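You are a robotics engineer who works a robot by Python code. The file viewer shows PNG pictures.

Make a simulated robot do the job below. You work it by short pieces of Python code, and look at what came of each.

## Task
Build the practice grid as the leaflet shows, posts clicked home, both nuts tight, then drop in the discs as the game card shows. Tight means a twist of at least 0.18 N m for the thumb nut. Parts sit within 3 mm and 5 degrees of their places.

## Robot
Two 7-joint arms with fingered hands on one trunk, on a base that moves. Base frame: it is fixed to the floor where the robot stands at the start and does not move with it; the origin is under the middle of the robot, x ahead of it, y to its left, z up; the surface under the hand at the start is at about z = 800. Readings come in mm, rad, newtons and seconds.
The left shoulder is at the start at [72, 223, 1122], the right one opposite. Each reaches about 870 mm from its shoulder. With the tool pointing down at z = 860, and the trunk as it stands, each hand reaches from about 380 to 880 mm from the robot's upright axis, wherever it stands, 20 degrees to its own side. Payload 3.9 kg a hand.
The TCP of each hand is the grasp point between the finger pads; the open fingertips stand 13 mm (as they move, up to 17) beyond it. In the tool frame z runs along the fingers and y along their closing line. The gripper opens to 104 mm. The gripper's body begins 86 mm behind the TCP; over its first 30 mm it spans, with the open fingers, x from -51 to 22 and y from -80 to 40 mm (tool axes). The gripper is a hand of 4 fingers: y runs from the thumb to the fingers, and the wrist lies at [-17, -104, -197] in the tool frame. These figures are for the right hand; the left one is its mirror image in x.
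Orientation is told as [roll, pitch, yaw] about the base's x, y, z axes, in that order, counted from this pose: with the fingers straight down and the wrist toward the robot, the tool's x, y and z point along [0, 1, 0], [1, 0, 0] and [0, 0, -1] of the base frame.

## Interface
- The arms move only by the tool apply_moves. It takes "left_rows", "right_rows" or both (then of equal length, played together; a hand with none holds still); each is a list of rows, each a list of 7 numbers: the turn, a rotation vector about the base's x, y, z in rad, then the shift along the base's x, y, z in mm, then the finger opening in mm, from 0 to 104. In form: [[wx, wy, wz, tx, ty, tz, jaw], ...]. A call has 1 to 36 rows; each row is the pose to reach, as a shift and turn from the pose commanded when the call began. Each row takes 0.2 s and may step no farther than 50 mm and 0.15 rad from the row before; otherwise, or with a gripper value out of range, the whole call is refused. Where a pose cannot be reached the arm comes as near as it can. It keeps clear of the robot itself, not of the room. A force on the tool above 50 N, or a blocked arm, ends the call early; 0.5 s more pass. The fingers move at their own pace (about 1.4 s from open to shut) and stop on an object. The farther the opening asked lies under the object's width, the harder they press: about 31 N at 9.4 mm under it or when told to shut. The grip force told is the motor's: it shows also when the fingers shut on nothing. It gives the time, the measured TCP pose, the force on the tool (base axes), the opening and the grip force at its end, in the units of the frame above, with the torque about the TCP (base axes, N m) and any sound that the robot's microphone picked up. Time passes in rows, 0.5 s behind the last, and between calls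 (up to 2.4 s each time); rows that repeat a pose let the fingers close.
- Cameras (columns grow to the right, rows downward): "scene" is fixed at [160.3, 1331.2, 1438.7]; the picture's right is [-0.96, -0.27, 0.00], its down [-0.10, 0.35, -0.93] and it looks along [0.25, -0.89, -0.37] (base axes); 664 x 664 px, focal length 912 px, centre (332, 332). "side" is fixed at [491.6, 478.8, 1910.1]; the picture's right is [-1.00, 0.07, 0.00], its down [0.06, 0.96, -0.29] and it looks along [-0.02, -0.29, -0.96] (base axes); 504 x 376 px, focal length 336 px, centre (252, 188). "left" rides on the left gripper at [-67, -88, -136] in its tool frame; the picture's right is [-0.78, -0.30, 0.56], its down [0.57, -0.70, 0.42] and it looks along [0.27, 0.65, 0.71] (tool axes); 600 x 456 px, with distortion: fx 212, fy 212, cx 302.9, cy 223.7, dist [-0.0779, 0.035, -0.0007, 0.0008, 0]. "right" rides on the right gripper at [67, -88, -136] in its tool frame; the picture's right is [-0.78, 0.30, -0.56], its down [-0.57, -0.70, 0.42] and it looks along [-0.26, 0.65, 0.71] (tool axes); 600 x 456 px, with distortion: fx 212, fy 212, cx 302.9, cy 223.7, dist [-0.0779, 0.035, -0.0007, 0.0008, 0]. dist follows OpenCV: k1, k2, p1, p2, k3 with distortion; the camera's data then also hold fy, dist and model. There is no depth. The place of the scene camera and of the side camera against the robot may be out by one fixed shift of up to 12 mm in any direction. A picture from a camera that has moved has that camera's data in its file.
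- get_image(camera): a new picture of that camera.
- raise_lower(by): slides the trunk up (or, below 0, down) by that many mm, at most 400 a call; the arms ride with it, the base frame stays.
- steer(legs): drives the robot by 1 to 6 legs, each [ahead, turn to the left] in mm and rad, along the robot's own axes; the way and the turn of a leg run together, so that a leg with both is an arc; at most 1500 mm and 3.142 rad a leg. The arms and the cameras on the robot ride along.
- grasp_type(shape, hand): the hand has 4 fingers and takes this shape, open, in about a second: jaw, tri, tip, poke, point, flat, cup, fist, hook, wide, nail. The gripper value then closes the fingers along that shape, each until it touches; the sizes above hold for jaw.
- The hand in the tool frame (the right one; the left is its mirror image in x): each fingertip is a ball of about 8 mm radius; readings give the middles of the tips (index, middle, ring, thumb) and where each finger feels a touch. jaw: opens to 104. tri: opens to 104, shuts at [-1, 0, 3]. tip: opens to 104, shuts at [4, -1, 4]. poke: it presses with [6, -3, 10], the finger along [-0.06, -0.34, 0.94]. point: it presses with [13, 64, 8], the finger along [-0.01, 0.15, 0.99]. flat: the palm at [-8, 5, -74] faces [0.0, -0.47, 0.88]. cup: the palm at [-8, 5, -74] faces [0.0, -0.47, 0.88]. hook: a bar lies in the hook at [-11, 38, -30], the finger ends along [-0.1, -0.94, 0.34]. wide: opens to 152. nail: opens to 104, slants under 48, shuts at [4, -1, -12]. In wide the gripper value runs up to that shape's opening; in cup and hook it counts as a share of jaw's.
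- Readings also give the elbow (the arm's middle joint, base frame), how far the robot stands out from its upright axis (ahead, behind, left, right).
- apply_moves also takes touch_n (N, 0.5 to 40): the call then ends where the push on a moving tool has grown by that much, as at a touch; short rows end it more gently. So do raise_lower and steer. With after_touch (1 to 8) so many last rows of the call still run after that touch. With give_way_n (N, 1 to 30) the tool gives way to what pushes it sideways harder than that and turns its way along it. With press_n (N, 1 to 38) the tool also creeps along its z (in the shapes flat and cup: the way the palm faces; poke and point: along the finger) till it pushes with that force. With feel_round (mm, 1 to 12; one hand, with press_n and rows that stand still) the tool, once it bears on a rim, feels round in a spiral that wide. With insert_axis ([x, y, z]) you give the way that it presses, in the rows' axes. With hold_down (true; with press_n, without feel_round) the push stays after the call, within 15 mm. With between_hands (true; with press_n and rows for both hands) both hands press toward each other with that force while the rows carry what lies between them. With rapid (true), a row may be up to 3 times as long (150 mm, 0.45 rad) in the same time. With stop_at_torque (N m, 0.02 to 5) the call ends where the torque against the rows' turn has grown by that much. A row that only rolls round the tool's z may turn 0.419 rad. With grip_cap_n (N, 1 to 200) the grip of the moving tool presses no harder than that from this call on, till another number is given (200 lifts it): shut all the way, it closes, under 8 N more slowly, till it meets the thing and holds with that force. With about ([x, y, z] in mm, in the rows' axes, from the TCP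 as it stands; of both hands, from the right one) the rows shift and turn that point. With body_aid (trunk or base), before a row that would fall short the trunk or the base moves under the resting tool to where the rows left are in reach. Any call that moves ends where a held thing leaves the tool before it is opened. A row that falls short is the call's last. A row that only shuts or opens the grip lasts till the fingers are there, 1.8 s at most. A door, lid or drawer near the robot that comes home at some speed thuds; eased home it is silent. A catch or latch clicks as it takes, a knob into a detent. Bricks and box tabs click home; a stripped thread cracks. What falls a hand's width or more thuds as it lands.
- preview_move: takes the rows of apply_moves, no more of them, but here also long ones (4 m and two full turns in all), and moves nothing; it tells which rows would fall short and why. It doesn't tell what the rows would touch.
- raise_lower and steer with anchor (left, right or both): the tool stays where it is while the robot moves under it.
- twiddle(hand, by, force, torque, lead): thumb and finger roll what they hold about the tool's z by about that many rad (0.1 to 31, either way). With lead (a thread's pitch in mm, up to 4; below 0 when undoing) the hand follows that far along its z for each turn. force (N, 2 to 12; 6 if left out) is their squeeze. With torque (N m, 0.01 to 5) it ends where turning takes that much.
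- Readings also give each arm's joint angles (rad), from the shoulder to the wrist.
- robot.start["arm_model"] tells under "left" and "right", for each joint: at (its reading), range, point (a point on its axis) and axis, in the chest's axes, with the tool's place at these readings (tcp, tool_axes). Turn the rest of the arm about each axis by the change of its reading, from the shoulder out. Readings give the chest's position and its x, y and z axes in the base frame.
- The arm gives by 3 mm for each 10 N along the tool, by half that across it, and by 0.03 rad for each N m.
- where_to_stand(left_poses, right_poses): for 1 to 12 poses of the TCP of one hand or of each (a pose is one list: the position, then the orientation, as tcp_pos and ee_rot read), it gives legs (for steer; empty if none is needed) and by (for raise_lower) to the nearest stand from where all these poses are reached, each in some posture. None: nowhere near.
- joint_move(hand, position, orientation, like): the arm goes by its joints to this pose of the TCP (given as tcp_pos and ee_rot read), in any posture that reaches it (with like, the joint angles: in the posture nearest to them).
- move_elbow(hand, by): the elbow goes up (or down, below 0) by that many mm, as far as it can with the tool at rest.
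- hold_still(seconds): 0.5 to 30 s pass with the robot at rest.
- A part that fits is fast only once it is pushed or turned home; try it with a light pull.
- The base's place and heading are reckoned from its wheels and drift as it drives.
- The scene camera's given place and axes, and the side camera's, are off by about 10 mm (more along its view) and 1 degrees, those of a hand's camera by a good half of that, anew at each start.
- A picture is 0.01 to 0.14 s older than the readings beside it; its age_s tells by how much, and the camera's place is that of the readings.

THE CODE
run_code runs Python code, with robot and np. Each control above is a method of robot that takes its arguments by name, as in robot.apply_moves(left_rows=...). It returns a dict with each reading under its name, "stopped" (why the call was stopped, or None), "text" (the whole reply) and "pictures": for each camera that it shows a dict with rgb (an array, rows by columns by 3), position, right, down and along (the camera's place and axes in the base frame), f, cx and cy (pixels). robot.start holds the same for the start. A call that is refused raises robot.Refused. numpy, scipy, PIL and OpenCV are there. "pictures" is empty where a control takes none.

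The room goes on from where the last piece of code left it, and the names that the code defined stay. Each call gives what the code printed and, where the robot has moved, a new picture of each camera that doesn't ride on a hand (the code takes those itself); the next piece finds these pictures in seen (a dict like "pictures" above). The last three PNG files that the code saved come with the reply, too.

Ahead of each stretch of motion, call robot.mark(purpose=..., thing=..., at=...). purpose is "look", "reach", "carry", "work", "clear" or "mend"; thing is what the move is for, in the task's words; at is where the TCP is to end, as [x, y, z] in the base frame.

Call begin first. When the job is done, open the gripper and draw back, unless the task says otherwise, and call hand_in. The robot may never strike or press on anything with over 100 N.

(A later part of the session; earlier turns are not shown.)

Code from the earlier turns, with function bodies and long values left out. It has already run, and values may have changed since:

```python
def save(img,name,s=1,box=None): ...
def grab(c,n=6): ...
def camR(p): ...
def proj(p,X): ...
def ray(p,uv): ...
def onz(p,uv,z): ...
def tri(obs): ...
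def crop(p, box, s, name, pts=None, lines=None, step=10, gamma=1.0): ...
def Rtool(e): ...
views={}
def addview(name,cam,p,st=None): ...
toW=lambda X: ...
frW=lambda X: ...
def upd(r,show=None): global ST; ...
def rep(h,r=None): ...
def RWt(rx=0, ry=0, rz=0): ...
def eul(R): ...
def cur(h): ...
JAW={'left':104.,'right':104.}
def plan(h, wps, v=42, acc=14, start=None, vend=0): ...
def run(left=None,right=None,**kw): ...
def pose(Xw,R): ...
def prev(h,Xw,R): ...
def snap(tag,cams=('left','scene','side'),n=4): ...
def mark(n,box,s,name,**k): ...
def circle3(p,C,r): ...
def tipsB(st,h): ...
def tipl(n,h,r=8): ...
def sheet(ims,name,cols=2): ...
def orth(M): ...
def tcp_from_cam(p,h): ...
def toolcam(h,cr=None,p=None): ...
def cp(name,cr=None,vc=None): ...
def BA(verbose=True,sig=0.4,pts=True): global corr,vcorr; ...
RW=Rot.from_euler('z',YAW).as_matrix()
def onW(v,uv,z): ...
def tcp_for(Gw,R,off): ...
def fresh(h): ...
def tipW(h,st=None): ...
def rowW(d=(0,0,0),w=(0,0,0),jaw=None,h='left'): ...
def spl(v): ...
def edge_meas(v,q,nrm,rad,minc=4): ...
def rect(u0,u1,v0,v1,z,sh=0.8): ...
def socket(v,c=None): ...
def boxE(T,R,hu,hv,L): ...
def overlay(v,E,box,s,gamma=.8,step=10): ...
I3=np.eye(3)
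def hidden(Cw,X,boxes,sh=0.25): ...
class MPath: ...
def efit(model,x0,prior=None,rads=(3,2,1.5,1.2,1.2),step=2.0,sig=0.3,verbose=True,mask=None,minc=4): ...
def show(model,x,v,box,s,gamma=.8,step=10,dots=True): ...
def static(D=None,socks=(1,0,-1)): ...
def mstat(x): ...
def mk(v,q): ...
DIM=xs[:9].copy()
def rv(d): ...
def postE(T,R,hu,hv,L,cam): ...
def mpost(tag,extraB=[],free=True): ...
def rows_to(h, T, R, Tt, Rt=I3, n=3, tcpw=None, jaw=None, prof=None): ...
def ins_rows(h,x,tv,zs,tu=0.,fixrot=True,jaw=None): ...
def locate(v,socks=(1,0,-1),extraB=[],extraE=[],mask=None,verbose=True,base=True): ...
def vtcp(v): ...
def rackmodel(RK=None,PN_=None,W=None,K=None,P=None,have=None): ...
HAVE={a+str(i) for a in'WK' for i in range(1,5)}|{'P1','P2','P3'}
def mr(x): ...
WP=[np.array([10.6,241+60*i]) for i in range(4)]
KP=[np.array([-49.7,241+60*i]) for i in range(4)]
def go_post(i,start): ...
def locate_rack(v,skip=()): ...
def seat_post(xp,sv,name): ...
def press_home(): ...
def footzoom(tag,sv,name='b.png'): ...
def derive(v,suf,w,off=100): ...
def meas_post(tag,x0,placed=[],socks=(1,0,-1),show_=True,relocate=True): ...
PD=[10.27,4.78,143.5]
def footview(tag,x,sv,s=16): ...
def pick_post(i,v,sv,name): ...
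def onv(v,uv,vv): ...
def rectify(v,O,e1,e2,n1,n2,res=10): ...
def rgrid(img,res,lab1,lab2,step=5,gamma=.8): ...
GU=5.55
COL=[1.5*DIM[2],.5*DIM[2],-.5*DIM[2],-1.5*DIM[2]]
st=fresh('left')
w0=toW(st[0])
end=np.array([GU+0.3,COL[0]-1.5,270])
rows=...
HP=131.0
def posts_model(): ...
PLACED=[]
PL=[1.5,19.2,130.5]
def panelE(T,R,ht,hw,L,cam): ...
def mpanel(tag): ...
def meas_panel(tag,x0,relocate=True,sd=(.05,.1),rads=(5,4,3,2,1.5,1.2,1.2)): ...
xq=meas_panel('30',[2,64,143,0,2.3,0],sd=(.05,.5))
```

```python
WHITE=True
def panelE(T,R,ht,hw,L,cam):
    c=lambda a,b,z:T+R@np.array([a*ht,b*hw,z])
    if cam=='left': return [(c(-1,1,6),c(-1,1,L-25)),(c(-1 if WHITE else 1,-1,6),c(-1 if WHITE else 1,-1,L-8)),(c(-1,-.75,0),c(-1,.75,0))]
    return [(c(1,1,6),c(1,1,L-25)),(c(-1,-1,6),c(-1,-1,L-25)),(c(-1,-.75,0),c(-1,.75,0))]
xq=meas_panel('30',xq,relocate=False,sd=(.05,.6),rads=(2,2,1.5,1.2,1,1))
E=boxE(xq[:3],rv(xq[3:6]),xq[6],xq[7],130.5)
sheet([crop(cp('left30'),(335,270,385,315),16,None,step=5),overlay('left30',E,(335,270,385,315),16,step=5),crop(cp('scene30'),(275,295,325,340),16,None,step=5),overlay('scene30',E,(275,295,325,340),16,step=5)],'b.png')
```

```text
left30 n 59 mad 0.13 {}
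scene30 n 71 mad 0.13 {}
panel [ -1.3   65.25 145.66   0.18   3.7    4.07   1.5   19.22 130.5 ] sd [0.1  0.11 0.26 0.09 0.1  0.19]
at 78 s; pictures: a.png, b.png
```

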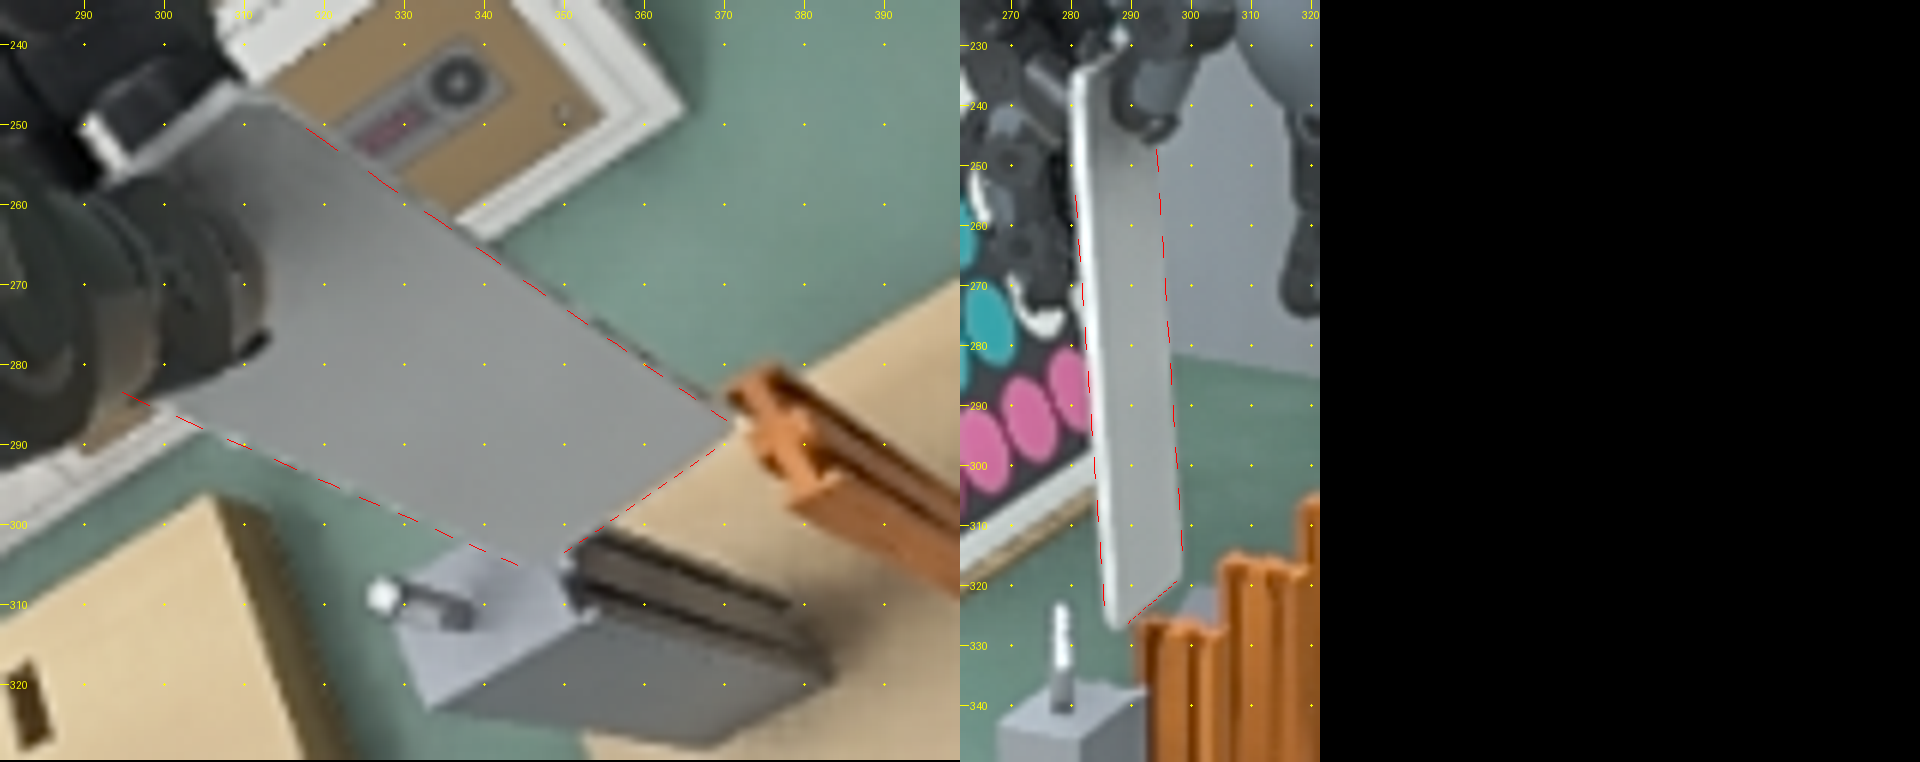

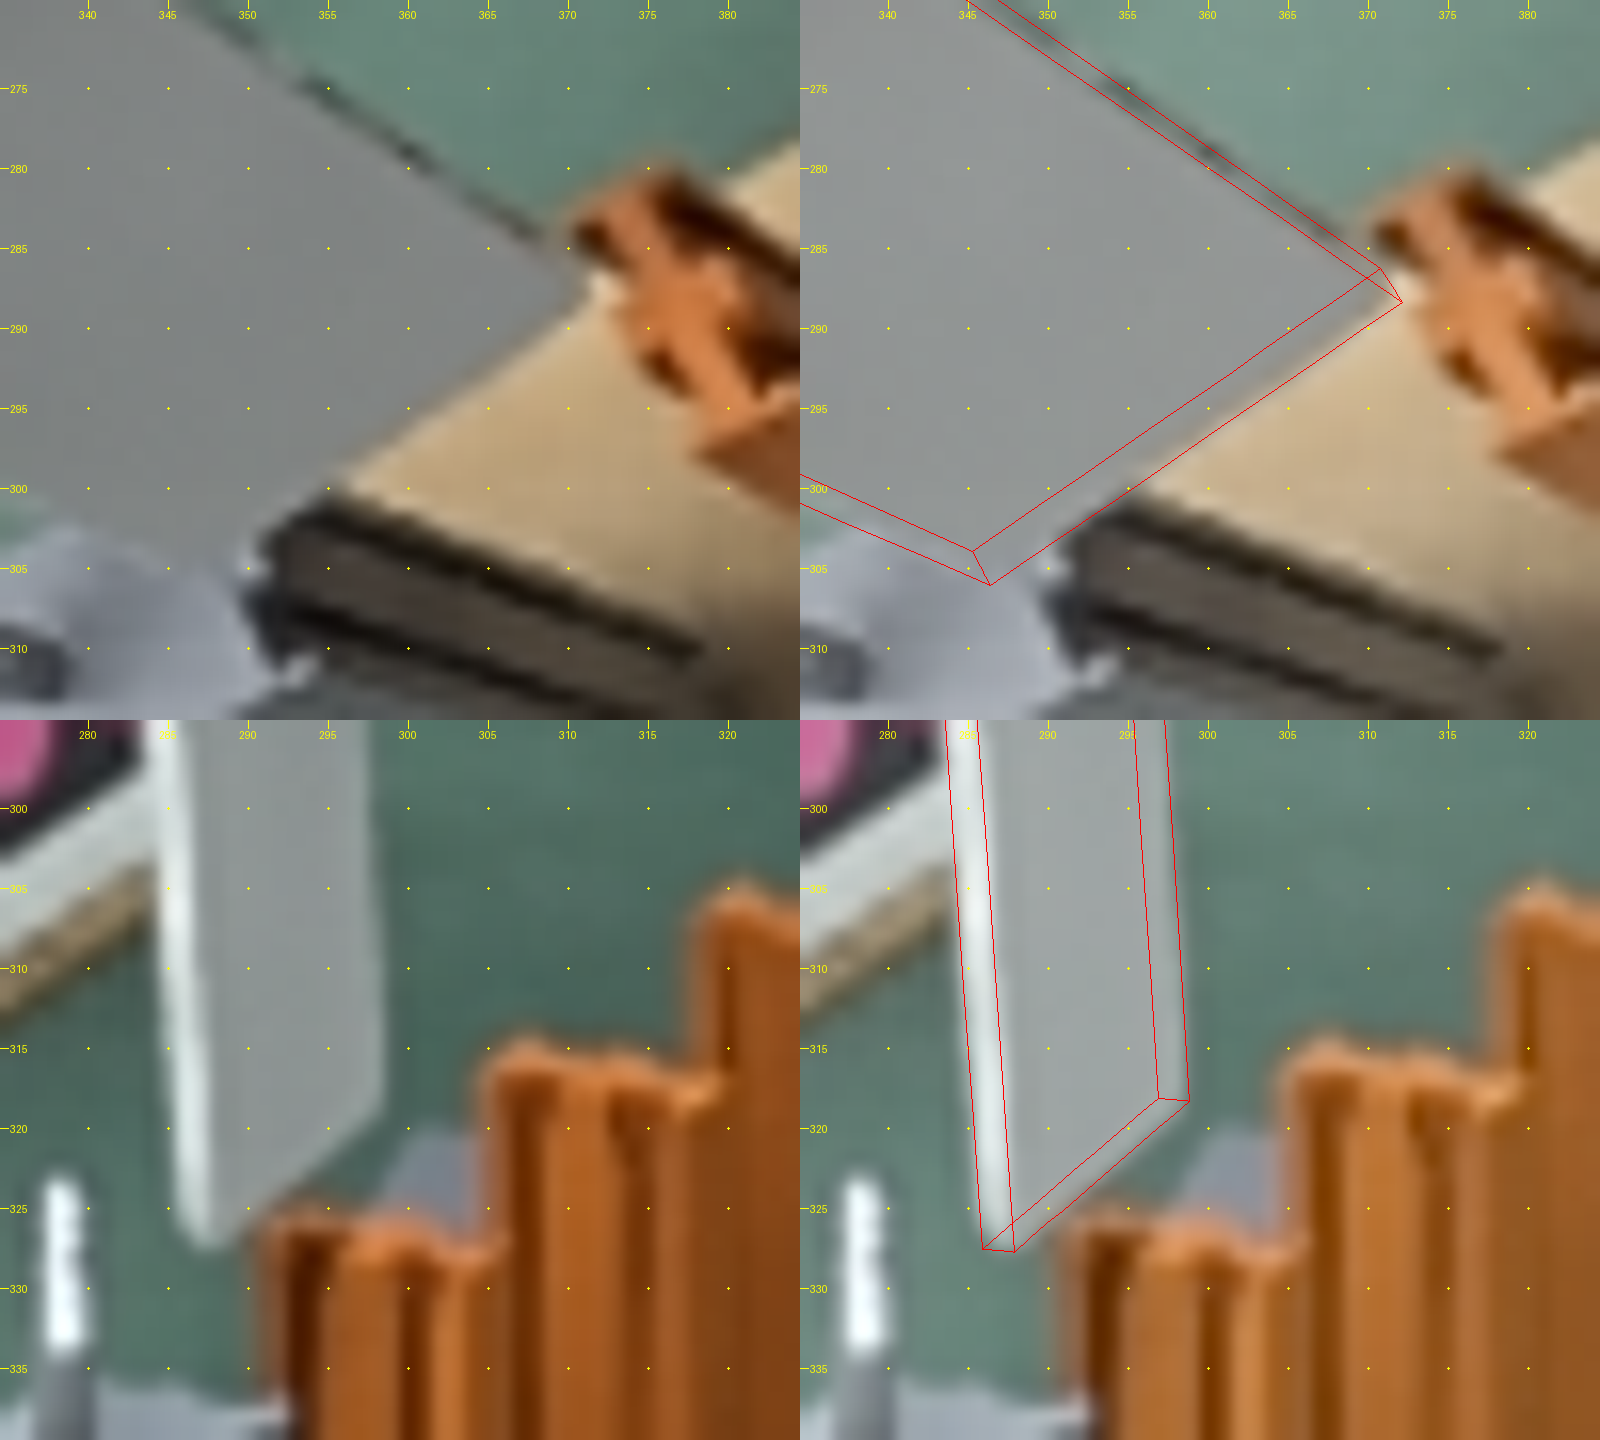

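```python
PL=[1.5,19.22,128.5]
rows=rows_to('left',xq[:3],rv(xq[3:6]),(GU,COL[0],136.3),n=4)
r=run(left=rows+[rows[-1]]*2)
snap('31',('left','scene'))
xq=meas_panel('31',[GU,COL[0],136.3,0,0,0])
```

```text
t 78.8 stopped: None | left W [  5.2  63.9 259.3] rot [ 0.06 -3.61 -4.06] F [ 0.5 -0.  -0.1] T [ 0.03 -0.   -0.02] open 0.9 grip 15.1
   tips [[-6.6, 6.5, 2.9], [10.7, 5.9, 3.4], [29.9, -4.8, -64.4], [-0.2, -8.2, 1.8]] {'left_mean force': [0.14, 0.45, -0.65], 'left_touch': [[-9.1, 1.4, 3.4], [10.6, 0.3, 2.6], None, [0.4, -1.7, 1.9]], 'right_mean force': [0.1, -0.33, 0.06], "left joints allow a turn about the tool's z of": [3.665, -2.269]}
left31 score 297 of 361, mad 0.08 corr [ 0.7   1.93  3.52 -0.8  -0.8   0.  ] tcp [  4.86  64.06 258.91]
left31 n 60 mad 0.12 {}
scene31 n 69 mad 0.05 {}
panel [  4.89  65.59 135.91   0.01   0.04   0.22   1.5   19.23 128.5 ] sd [0.11 0.12 0.27 0.1  0.11 0.19]
at 79 s; pictures: scene, side, a.png
```

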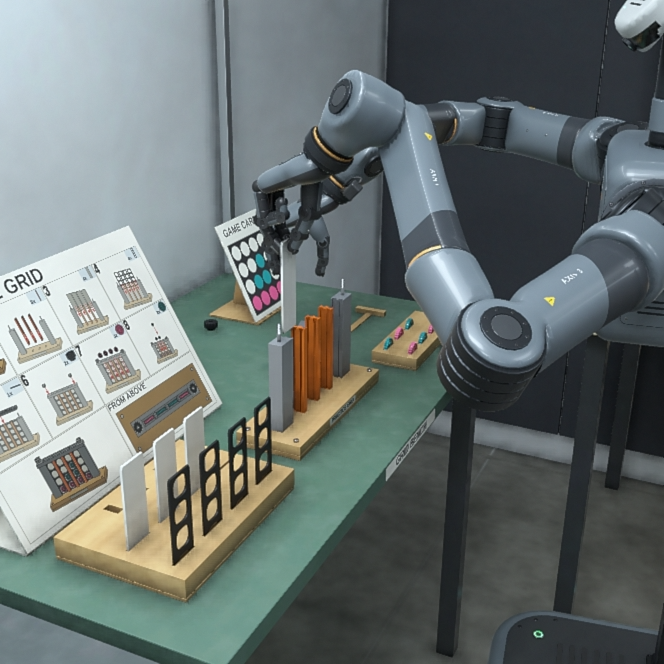

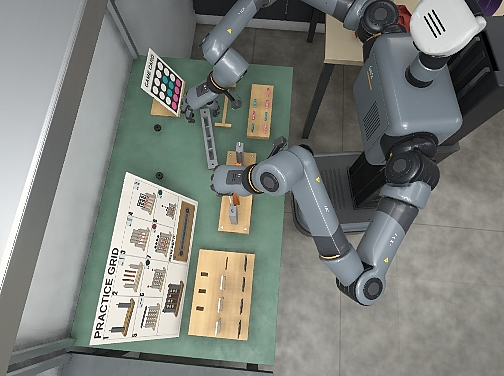

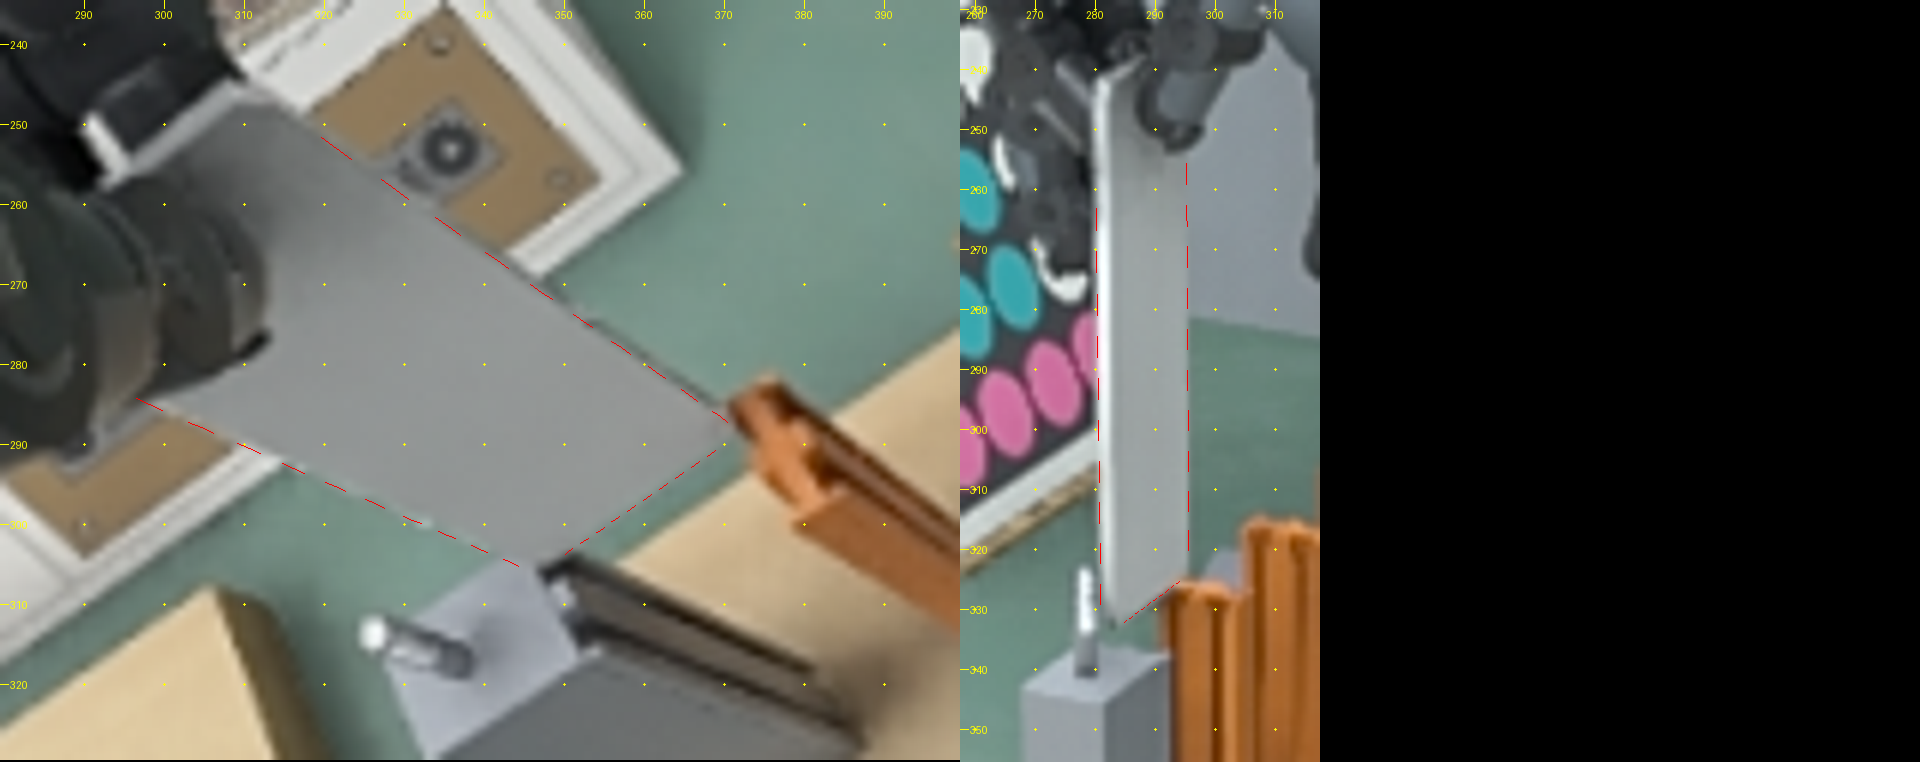

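```python
def feed(xq,tu,tv,tag,name,zend=17.):
    tw=toW(vtcp('left'+tag)[0]); z0=xq[2]
    robot.mark(purpose='carry',thing=name,at=frW(tw-[0,0,z0-zend]).tolist())
    zs=[z for z in (z0-3,z0-7,z0-11.5,z0-16,z0-20.5,z0-25) if z>112]
    rows=[rows_to('left',xq[:3],rv(xq[3:6]),(tu,tv,z),n=1,tcpw=tw)[0] for z in zs]
    r=run(left=rows,touch_n=3)
    if r['stopped']: return False
    return zs[-1]
z=feed(xq,GU,COL[0],'31','first white back panel')
if z:
    snap('32',('left','scene')); xq=meas_panel('32',[GU,COL[0],z,0,0,0])
```

```text
t 80.3 stopped: None | left W [  6.2  63.  239.6] rot [ 0.34 -3.5  -4.51] F [ 0.5  0.2 -0.9] T [ 0.   -0.02  0.  ] open 1.1 grip 14.9
   tips [[-6.6, 6.5, 2.9], [10.7, 5.9, 3.4], [29.8, -3.9, -65.2], [-0.5, -6.4, 1.7]] {'left_touch': [[-8.2, 2.3, 3.5], [11.1, 0.6, 2.5], None, [-0.1, -2.1, 1.9]], "left joints allow a turn about the tool's z of": [3.665, -2.793]}
left32 score 301 of 378, mad 0.09 corr [ 1.4   2.02  3.67 -0.24 -1.22  0.1 ] tcp [  4.99  63.27 238.82]
left32 n 53 mad 0.25 {}
scene32 n 59 mad 0.06 {5: 0.6}
panel [  4.73  66.1  115.18   1.19   0.6    0.19   1.51  19.26 128.5 ] sd [0.15 0.14 0.45 0.11 0.14 0.21]
at 80 s; pictures: scene, side, a.png
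```

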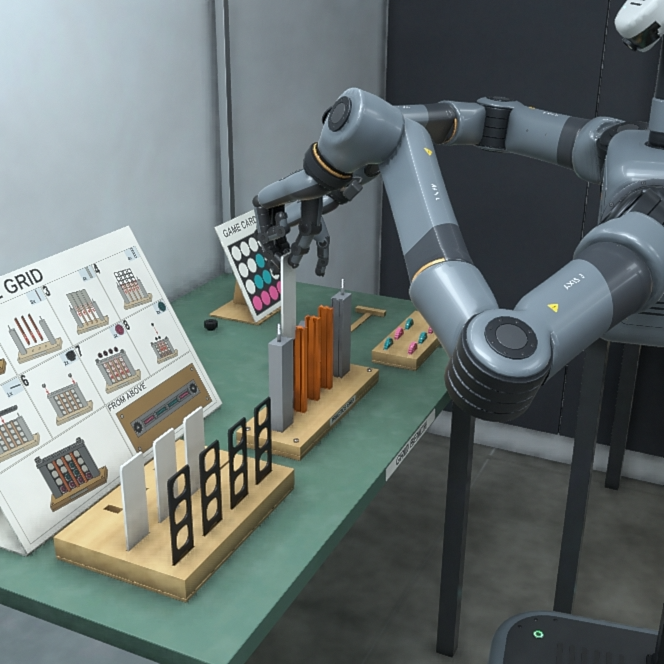

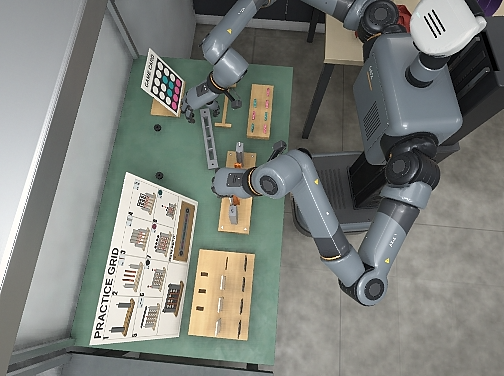

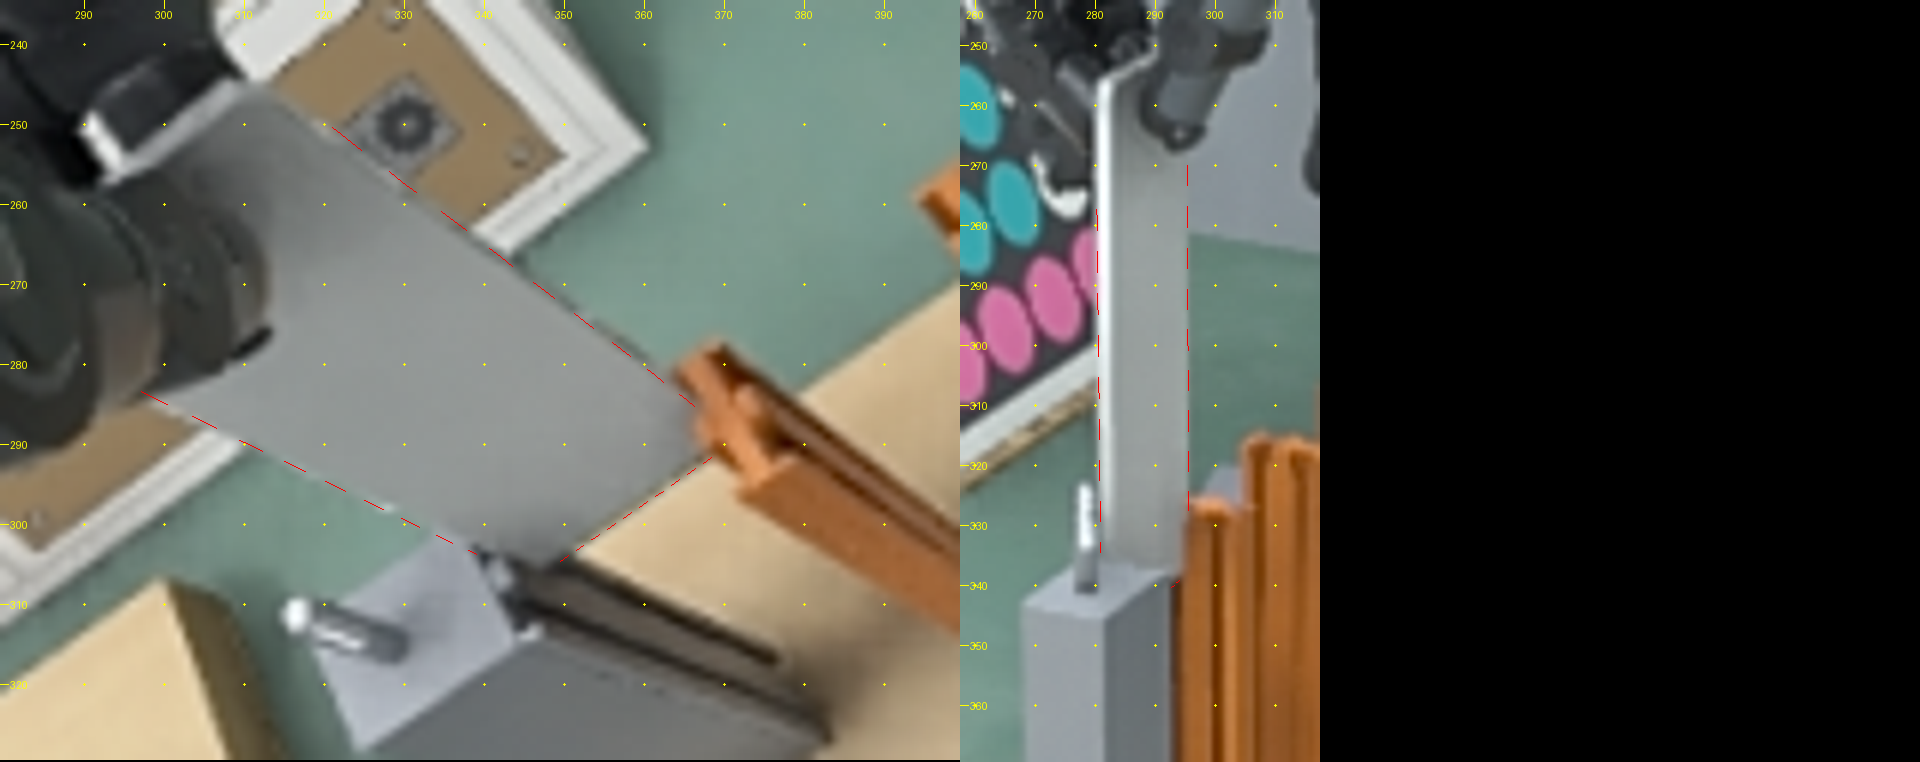

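```python
def slide(dz,dxy=(0,0)):
    p0,R_=cur('left'); rows=plan('left',[dict(p=p0+RW@np.array([dxy[0],dxy[1],dz]))],v=22,acc=8,start=(p0,R_))
    return run(left=rows)
r=slide(140-238.9,(0,0.7))
if not r['stopped'] and abs(r['left_force'][2])<3:
    robot.mark(purpose='clear',thing='first white back panel',at=cur('left')[0].tolist())
    r=run(left=[rowW(jaw=16)])
snap('33',('left','scene'))
E=boxE(np.array([GU,COL[0],0]),I3,1.5,19.2,128.5)
locate('left33',socks=(),extraE=posts_model()[0],extraB=posts_model()[1]+[(np.array([GU,COL[0],0]),I3,2,20,135)])
sheet([overlay('left33',E,(270,225,400,330),7),overlay('scene33',E,(260,300,330,400),7)],'a.png')
```

```text
t 82.3 stopped: None | left W [  6.   65.2 139.7] rot [ 0.23 -3.5  -4.57] F [-0.   0.1 -0.4] T [-0.03 -0.01 -0.02] open 1.1 grip 14.7
   tips [[-6.6, 6.5, 2.9], [10.7, 5.9, 3.4], [29.8, -3.9, -65.2], [-1.3, -7.1, 1.6]] {'left_touch': [[-7.4, 1.4, 2.6], [10.7, -0.7, 3.2], None, [-0.2, -1.7, 2.2]], "left joints allow a turn about the tool's z of": [3.84, -1.92]}
t 83.7 stopped: None | left W [  6.   65.2 140.1] rot [ 0.23 -3.5  -4.51] F [ 0.8  0.6 -0.4] T [-0.03  0.    0.01] open 16.9 grip 0.0
   tips [[-8.0, 15.4, 3.7], [10.6, 16.2, 4.2], [30.5, -6.8, -55.2], [-0.6, -16.1, 1.7]] {'left_mean force': [0.22, 0.09, -0.04], 'right_mean force': [0.06, 0.02, 0.0], "left joints allow a turn about the tool's z of": [3.84, -1.92]}
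left33 score 382 of 526, mad 0.15 corr [ 2.63  0.75  3.76  0.91 -0.48 -0.21] tcp [  5.02  64.7  140.23]
at 84 s; pictures: scene, side, a.png
```

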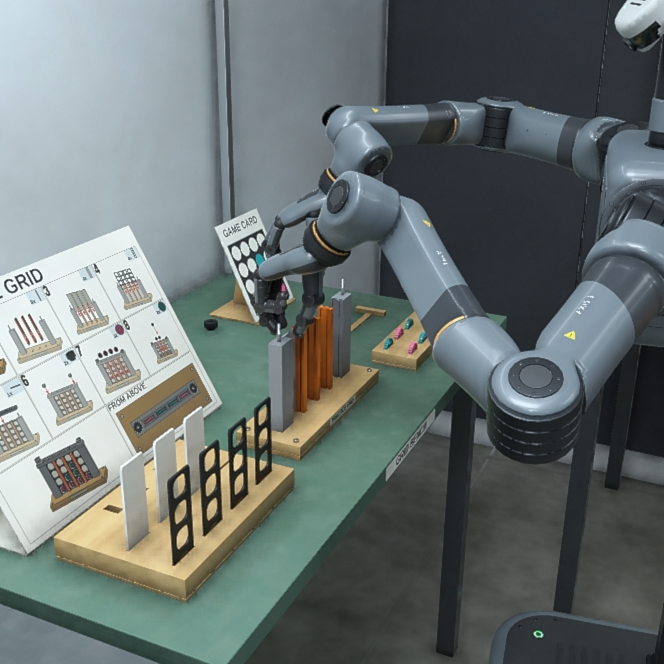

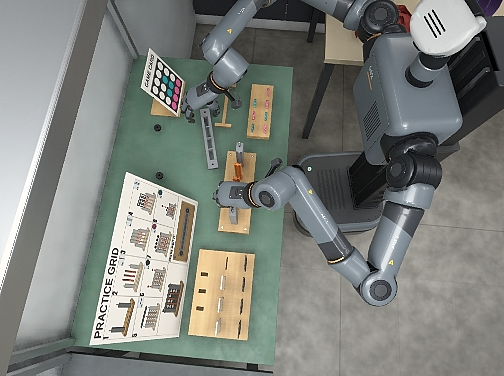

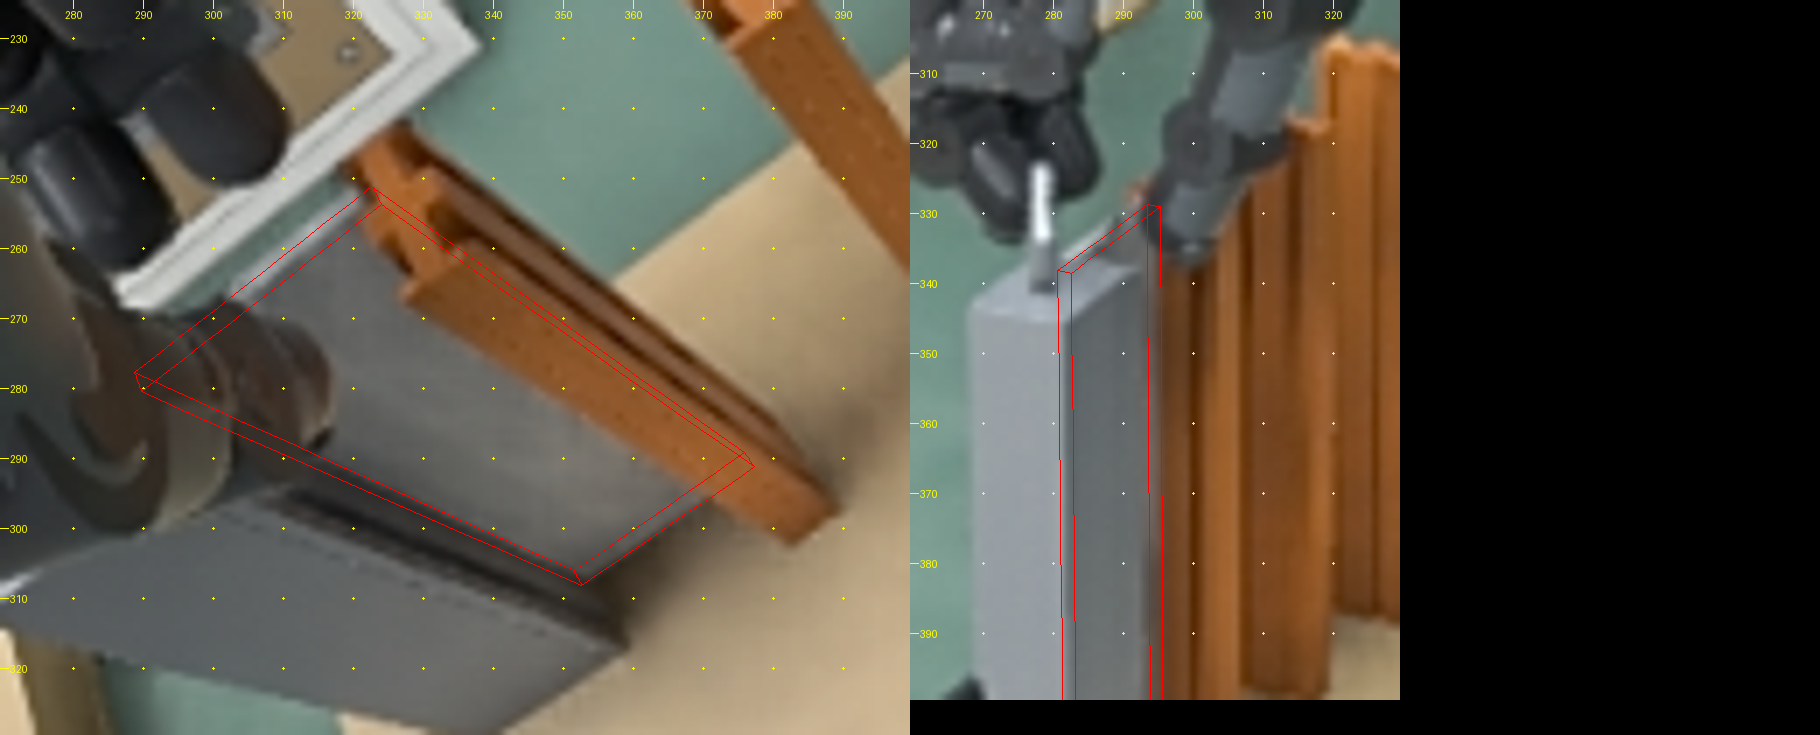

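```python
PL[2]=130.; Rq=RWt(0,-3.6,-4.3); QOFF=np.array([0.3,1.3]); HAVE.discard('W1')
PLACED.append((np.array([GU,COL[0],0]),I3,1.5,19.2,130.))
def locate_all(v):
    E,BX=rackmodel(); E2,B2=posts_model(); return locate(v,extraE=E,extraB=BX+B2+PLACED,socks=())
def reach_panel(nm,start_w,name,opened=True):
    c=(WP if nm[0]=='W' else KP)[int(nm[1])-1]; g=np.r_[c-QOFF,107.]
    w0=np.array(start_w,float); start=(frW(w0),cur('left')[1]); pre=[] if opened else [rowW(jaw=10),rowW(jaw=18)]; JAW['left']=18.
    gc=g-[0,1.2,0]
    b=plan('left',[dict(p=frW(w0+[0,0,44]),r=22,v=24),dict(p=frW((0.5*(w0[0]+g[0]),max(150,w0[1]+90),184)),R=Rq,r=50),dict(p=frW(gc+[0,0,48]),r=32),dict(p=frW(gc),v=16)],v=44,acc=12,start=start)
    robot.mark(purpose='reach',thing=name,at=frW(g).tolist())
    r=run(left=pre+b); return g
def take_panel(nm,g,tag,tu,tv,name):
    snap(tag,('left',)); locate_all('left'+tag); a,Ra=vtcp('left'+tag); w=0.6*toW(a)+0.4*toW(cur('left')[0]); d=g-w; print('shift',d)
    if np.abs(d).max()>5: print('too far'); return False
    r=run(left=([rowW(d,jaw=14)] if np.abs(d).max()>0.7 else [])+[rowW(d if np.abs(d).max()>0.7 else (0,0,0),jaw=0)],grip_cap_n=15)
    if sum(t is not None for t in r.get('left_touch',[]))<3: print('not three touches'); return False
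    HAVE.discard(nm); w0=g if np.abs(d).max()>0.7 else w
    end=np.array([tu-QOFF[0],tv-QOFF[1]+0.8,123+140.5]); s=np.sign(tu)
    robot.mark(purpose='carry',thing=name,at=frW((end[0],end[1],140)).tolist())
    wp=[dict(p=frW(w0+[0,0,38]),r=6,v=17),dict(p=frW((0.5*(w0[0]+23*s),w0[1]-0.25*(w0[1]-150),268)),r=75),dict(p=frW((23*s,140,272)),r=30),dict(p=frW((21*s,min(end[1]+25,72),271)),r=18),dict(p=frW(end))]
    rows=plan('left',wp,v=42,acc=10,start=(frW(w0),Ra))
    print((np.array(rows)[:,3:6]@RW+w0).round(0).tolist())
    r=run(left=rows+[rows[-1]]*2); return not r['stopped']
g=reach_panel('W2',(5.3,64.9,140.2),'second white back panel')
if take_panel('W2',g,'34',GU,COL[1],'second white back panel'):
    snap('35',('left','scene')); xq=meas_panel('35',[GU,COL[1],140,0,0,0])
```

```text
t 86.8 stopped: None | left W [ 10.5 299.5 104.6] rot [-0.06 -3.78 -4.57] F [ 0.5 -0.1  0.8] T [0.01 0.01 0.01] open 16.0 grip 0.0
   tips [[-8.4, 16.6, 4.0], [11.4, 17.3, 4.0], [30.1, -7.1, -54.2], [-0.6, -17.4, 2.4]] {"left joints allow a turn about the tool's z of": [2.967, -2.793]}
left34 score 454 of 750, mad 0.23 corr [-1.82  1.74  1.64  1.46  1.16  1.12] tcp [  9.58 299.39 103.95]
shift [0.34 0.27 2.79]
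t 88.0 stopped: None | left W [ 10.9 299.7 108.4] rot [-0.06 -3.78 -4.57] F [ 0.2  0.2 -0.5] T [ 0.02  0.02 -0.01] open 0.0 grip 15.1
   tips [[-8.6, 8.9, 4.4], [10.8, 6.9, 4.5], [30.2, -7.2, -54.4], [0.4, -6.6, 2.4]] {'left_touch': [[-8.5, 3.4, 2.6], [11.3, 1.0, 3.8], None, [1.0, -0.5, 3.0]], "left joints allow a turn about the tool's z of": [2.967, -2.793]}
[[10.0, 300.0, 116.0], [10.0, 300.0, 132.0], [11.0, 298.0, 149.0], [12.0, 291.0, 172.0], [13.0, 282.0, 204.0], [16.0, 264.0, 241.0], [18.0, 231.0, 265.0], [20.0, 190.0, 270.0], [22.0, 149.0, 272.0], [22.0, 110.0, 272.0], [22.0, 77.0, 271.0], [20.0, 52.0, 271.0], [14.0, 35.0, 268.0], [8.0, 25.0, 265.0], [5.0, 21.0, 264.0]]
t 91.6 stopped: None | left W [  5.9  19.9 263.9] rot [-0.06 -3.78 -4.46] F [ 0.8 -0.1 -0.1] T [ 0.01 -0.03  0.02] open 0.0 grip 15.1
   tips [[-8.6, 8.9, 4.4], [10.8, 6.9, 4.5], [29.2, -5.3, -65.1], [0.0, -5.7, 3.4]] {'left_mean force': [-0.2, 0.1, -0.22], 'left_touch': [[-8.7, 4.8, 2.6], [10.9, 2.2, 4.2], None, [1.2, -1.1, 3.4]], 'right_mean force': [-0.29, 0.09, -0.48], "left joints allow a turn about the tool's z of": [3.665, -2.618]}
left35 score 267 of 345, mad 0.10 corr [ 0.31  1.27  2.44  0.47 -0.42 -1.03] tcp [  4.41  19.7  264.43]
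left35 n 61 mad 0.17 {}
scene35 n 70 mad 0.1 {}
panel [  4.07  20.74 141.3    0.49   1.09   1.74   1.5   19.23 130.  ] sd [0.11 0.11 0.26 0.09 0.11 0.2 ]
at 92 s; pictures: scene, side, a.png
```

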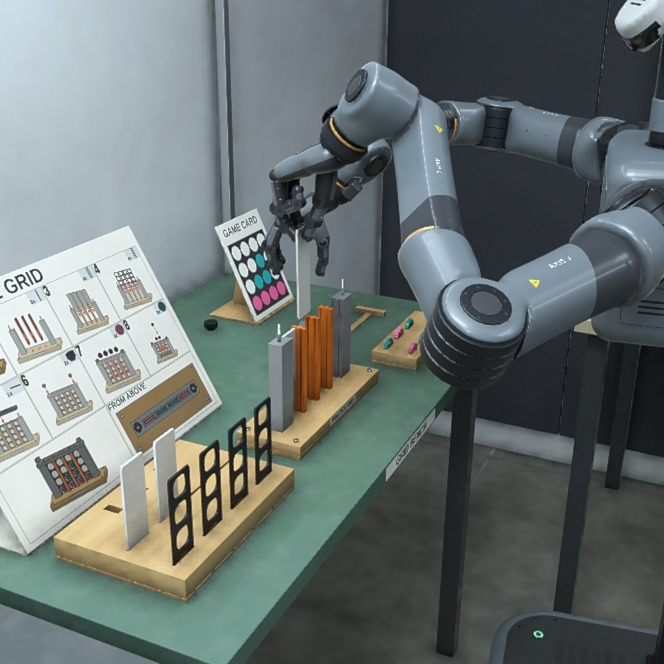

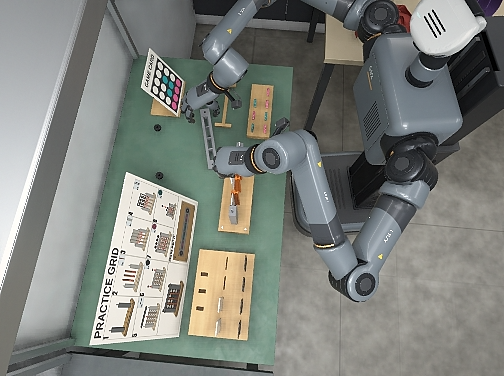

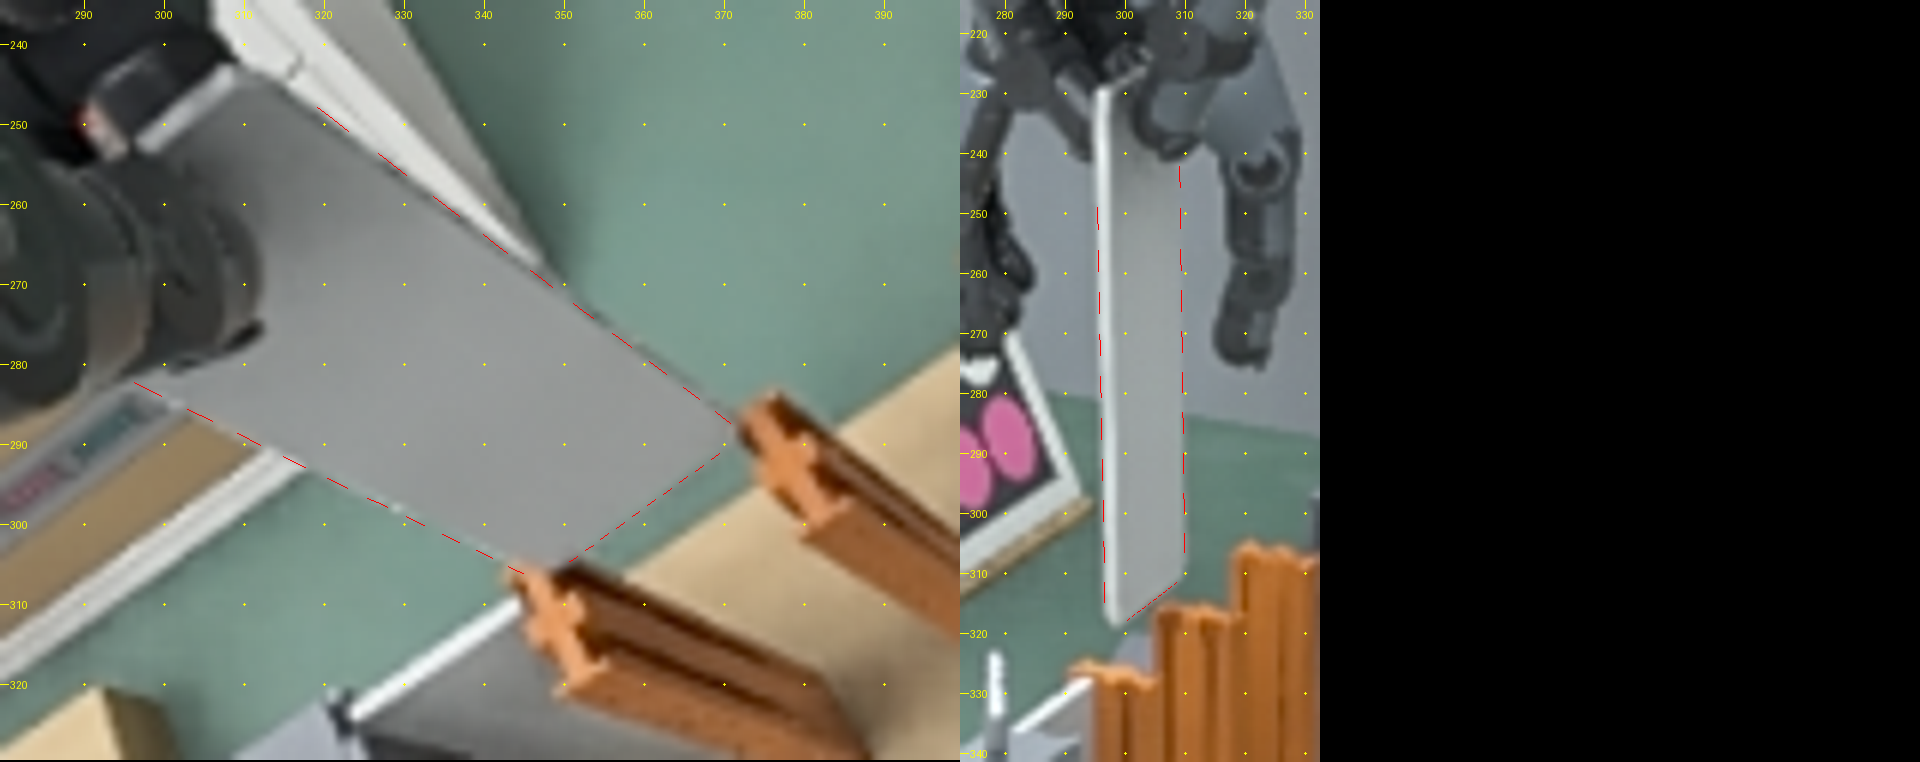

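```python
def insert_panel(xq,tu,tv,tag,name):
    tw=toW(vtcp('left'+tag)[0]); z0=xq[2]; R=rv(xq[3:6]); hand=tw[2]-z0
    robot.mark(purpose='carry',thing=name,at=frW((tu,tv-1,140)).tolist())
    zs=list(np.arange(z0-3,117,-4.8)); rows=[]
    for z in zs:
        k=np.clip((129-z)/10,0,1)
        rows.append(rows_to('left',xq[:3],R,(tu,tv,z),Rt=rv([xq[3]*(1-k),xq[4]*(1-k),0]),n=1,tcpw=tw)[0])
    r=run(left=rows,touch_n=3)
    if r['stopped']: return None
    now=tw+np.array(rows[-1][3:6])@RW
    r=slide(140-now[2])
    if r['stopped'] or abs(r['left_force'][2])>3: return None
    PLACED.append((np.array([tu,tv,0]),I3,1.5,19.2,130.))
    return np.r_[0.5*(now[:2]+toW(cur('left')[0])[:2]-[0.8,0.3]),140.]
w=insert_panel(xq,GU,COL[1],'35','second white back panel')
if w is not None:
    g=reach_panel('W3',w,'third white back panel',opened=False)
    if take_panel('W3',g,'36',GU,COL[2],'third white back panel'):
        snap('37',('left','scene')); xq=meas_panel('37',[GU,COL[2],140.5,0,0.5,1])
```

```text
t 93.0 stopped: None | left W [  5.9  24.6 242.8] rot [-0.52 -4.98 -6.18] F [-0.9 -0.2 -0.9] T [-0.04 -0.01 -0.02] open 0.0 grip 14.7
   tips [[-8.6, 8.9, 4.4], [10.8, 6.9, 4.5], [29.2, -5.3, -65.1], [0.0, -5.7, 3.4]] {'left_touch': [[-8.9, 4.0, 3.1], [10.3, 2.4, 3.3], None, [1.2, -0.3, 2.4]], "left joints allow a turn about the tool's z of": [3.665, -2.094]}
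t 94.9 stopped: None | left W [  4.2  21.7 141.1] rot [-0.52 -4.93 -6.18] F [-1.4 -0.2  0.5] T [-0.02 -0.   -0.01] open 0.0 grip 14.6
   tips [[-8.6, 8.9, 4.4], [10.8, 6.9, 4.5], [29.2, -5.3, -65.1], [0.0, -5.7, 3.4]] {'left_touch': [[-8.0, 3.8, 3.5], [11.4, 1.7, 3.0], None, [1.0, -0.3, 3.0]], "left joints allow a turn about the tool's z of": [3.84, -1.92]}
t 100.0 stopped: None | left W [ 11.6 361.4 108. ] rot [ 0.17 -3.72 -4.17] F [-0.9  0.8 -0.8] T [0.01 0.01 0.03] open 17.3 grip 0.1
   tips [[-8.0, 16.6, 3.8], [11.2, 17.4, 3.8], [30.3, -6.8, -54.1], [0.4, -17.4, 3.3]] {"left joints allow a turn about the tool's z of": [1.396, -3.316]}
left36 score 297 of 560, mad 0.30 corr [ 0.05  1.44  2.47 -0.    0.04  1.96] tcp [ 10.06 361.8  106.69]
shift [-0.39 -1.94 -0.22]
t 101.4 stopped: None | left W [ 11.1 359.5 107.6] rot [ 0.17 -3.72 -4.17] F [ 0.1 -0.3  0.6] T [ 0.02 -0.03 -0.04] open 0.0 grip 15.2
   tips [[-7.2, 8.4, 4.3], [11.0, 5.4, 3.5], [30.0, -6.8, -56.0], [0.5, -8.2, 2.6]] {'left_touch': [[-7.7, 2.4, 2.7], [10.9, -0.1, 4.1], None, [0.7, -2.6, 3.5]], "left joints allow a turn about the tool's z of": [1.571, -3.316]}
[[10.0, 360.0, 115.0], [10.0, 360.0, 131.0], [10.0, 359.0, 147.0], [11.0, 350.0, 167.0], [13.0, 338.0, 195.0], [15.0, 321.0, 230.0], [17.0, 292.0, 256.0], [19.0, 254.0, 269.0], [20.0, 214.0, 270.0], [22.0, 175.0, 271.0], [23.0, 135.0, 272.0], [22.0, 95.0, 272.0], [22.0, 59.0, 271.0], [21.0, 29.0, 271.0], [19.0, 6.0, 270.0], [13.0, -10.0, 267.0], [8.0, -19.0, 265.0], [5.0, -22.0, 264.0]]
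t 105.5 stopped: None | left W [  6.7 -22.9 265.1] rot [ 0.17 -3.84 -4.17] F [-0.2 -0.1  0.3] T [0.01 0.02 0.01] open 0.0 grip 14.4
   tips [[-7.2, 8.4, 4.3], [11.0, 5.4, 3.5], [30.2, -4.6, -64.1], [-0.1, -6.7, 3.2]] {'left_mean force': [-0.17, -0.22, -0.14], 'left_touch': [[-7.0, 3.1, 2.2], [11.3, 1.2, 2.6], None, [0.6, -1.5, 3.4]], 'right_mean force': [0.14, 0.24, 0.15], "left joints allow a turn about the tool's z of": [3.84, -2.618]}
left37 score 287 of 347, mad 0.08 corr [ 0.78  1.88  2.5  -0.45 -1.24  0.08] tcp [  6.31 -23.99 265.76]
left37 n 60 mad 0.08 {}
scene37 n 69 mad 0.09 {}
panel [  5.47 -21.41 142.24   0.4    0.71   2.1    1.49  19.18 130.  ] sd [0.11 0.11 0.27 0.09 0.11 0.2 ]
at 106 s; pictures: scene, side, a.png
```

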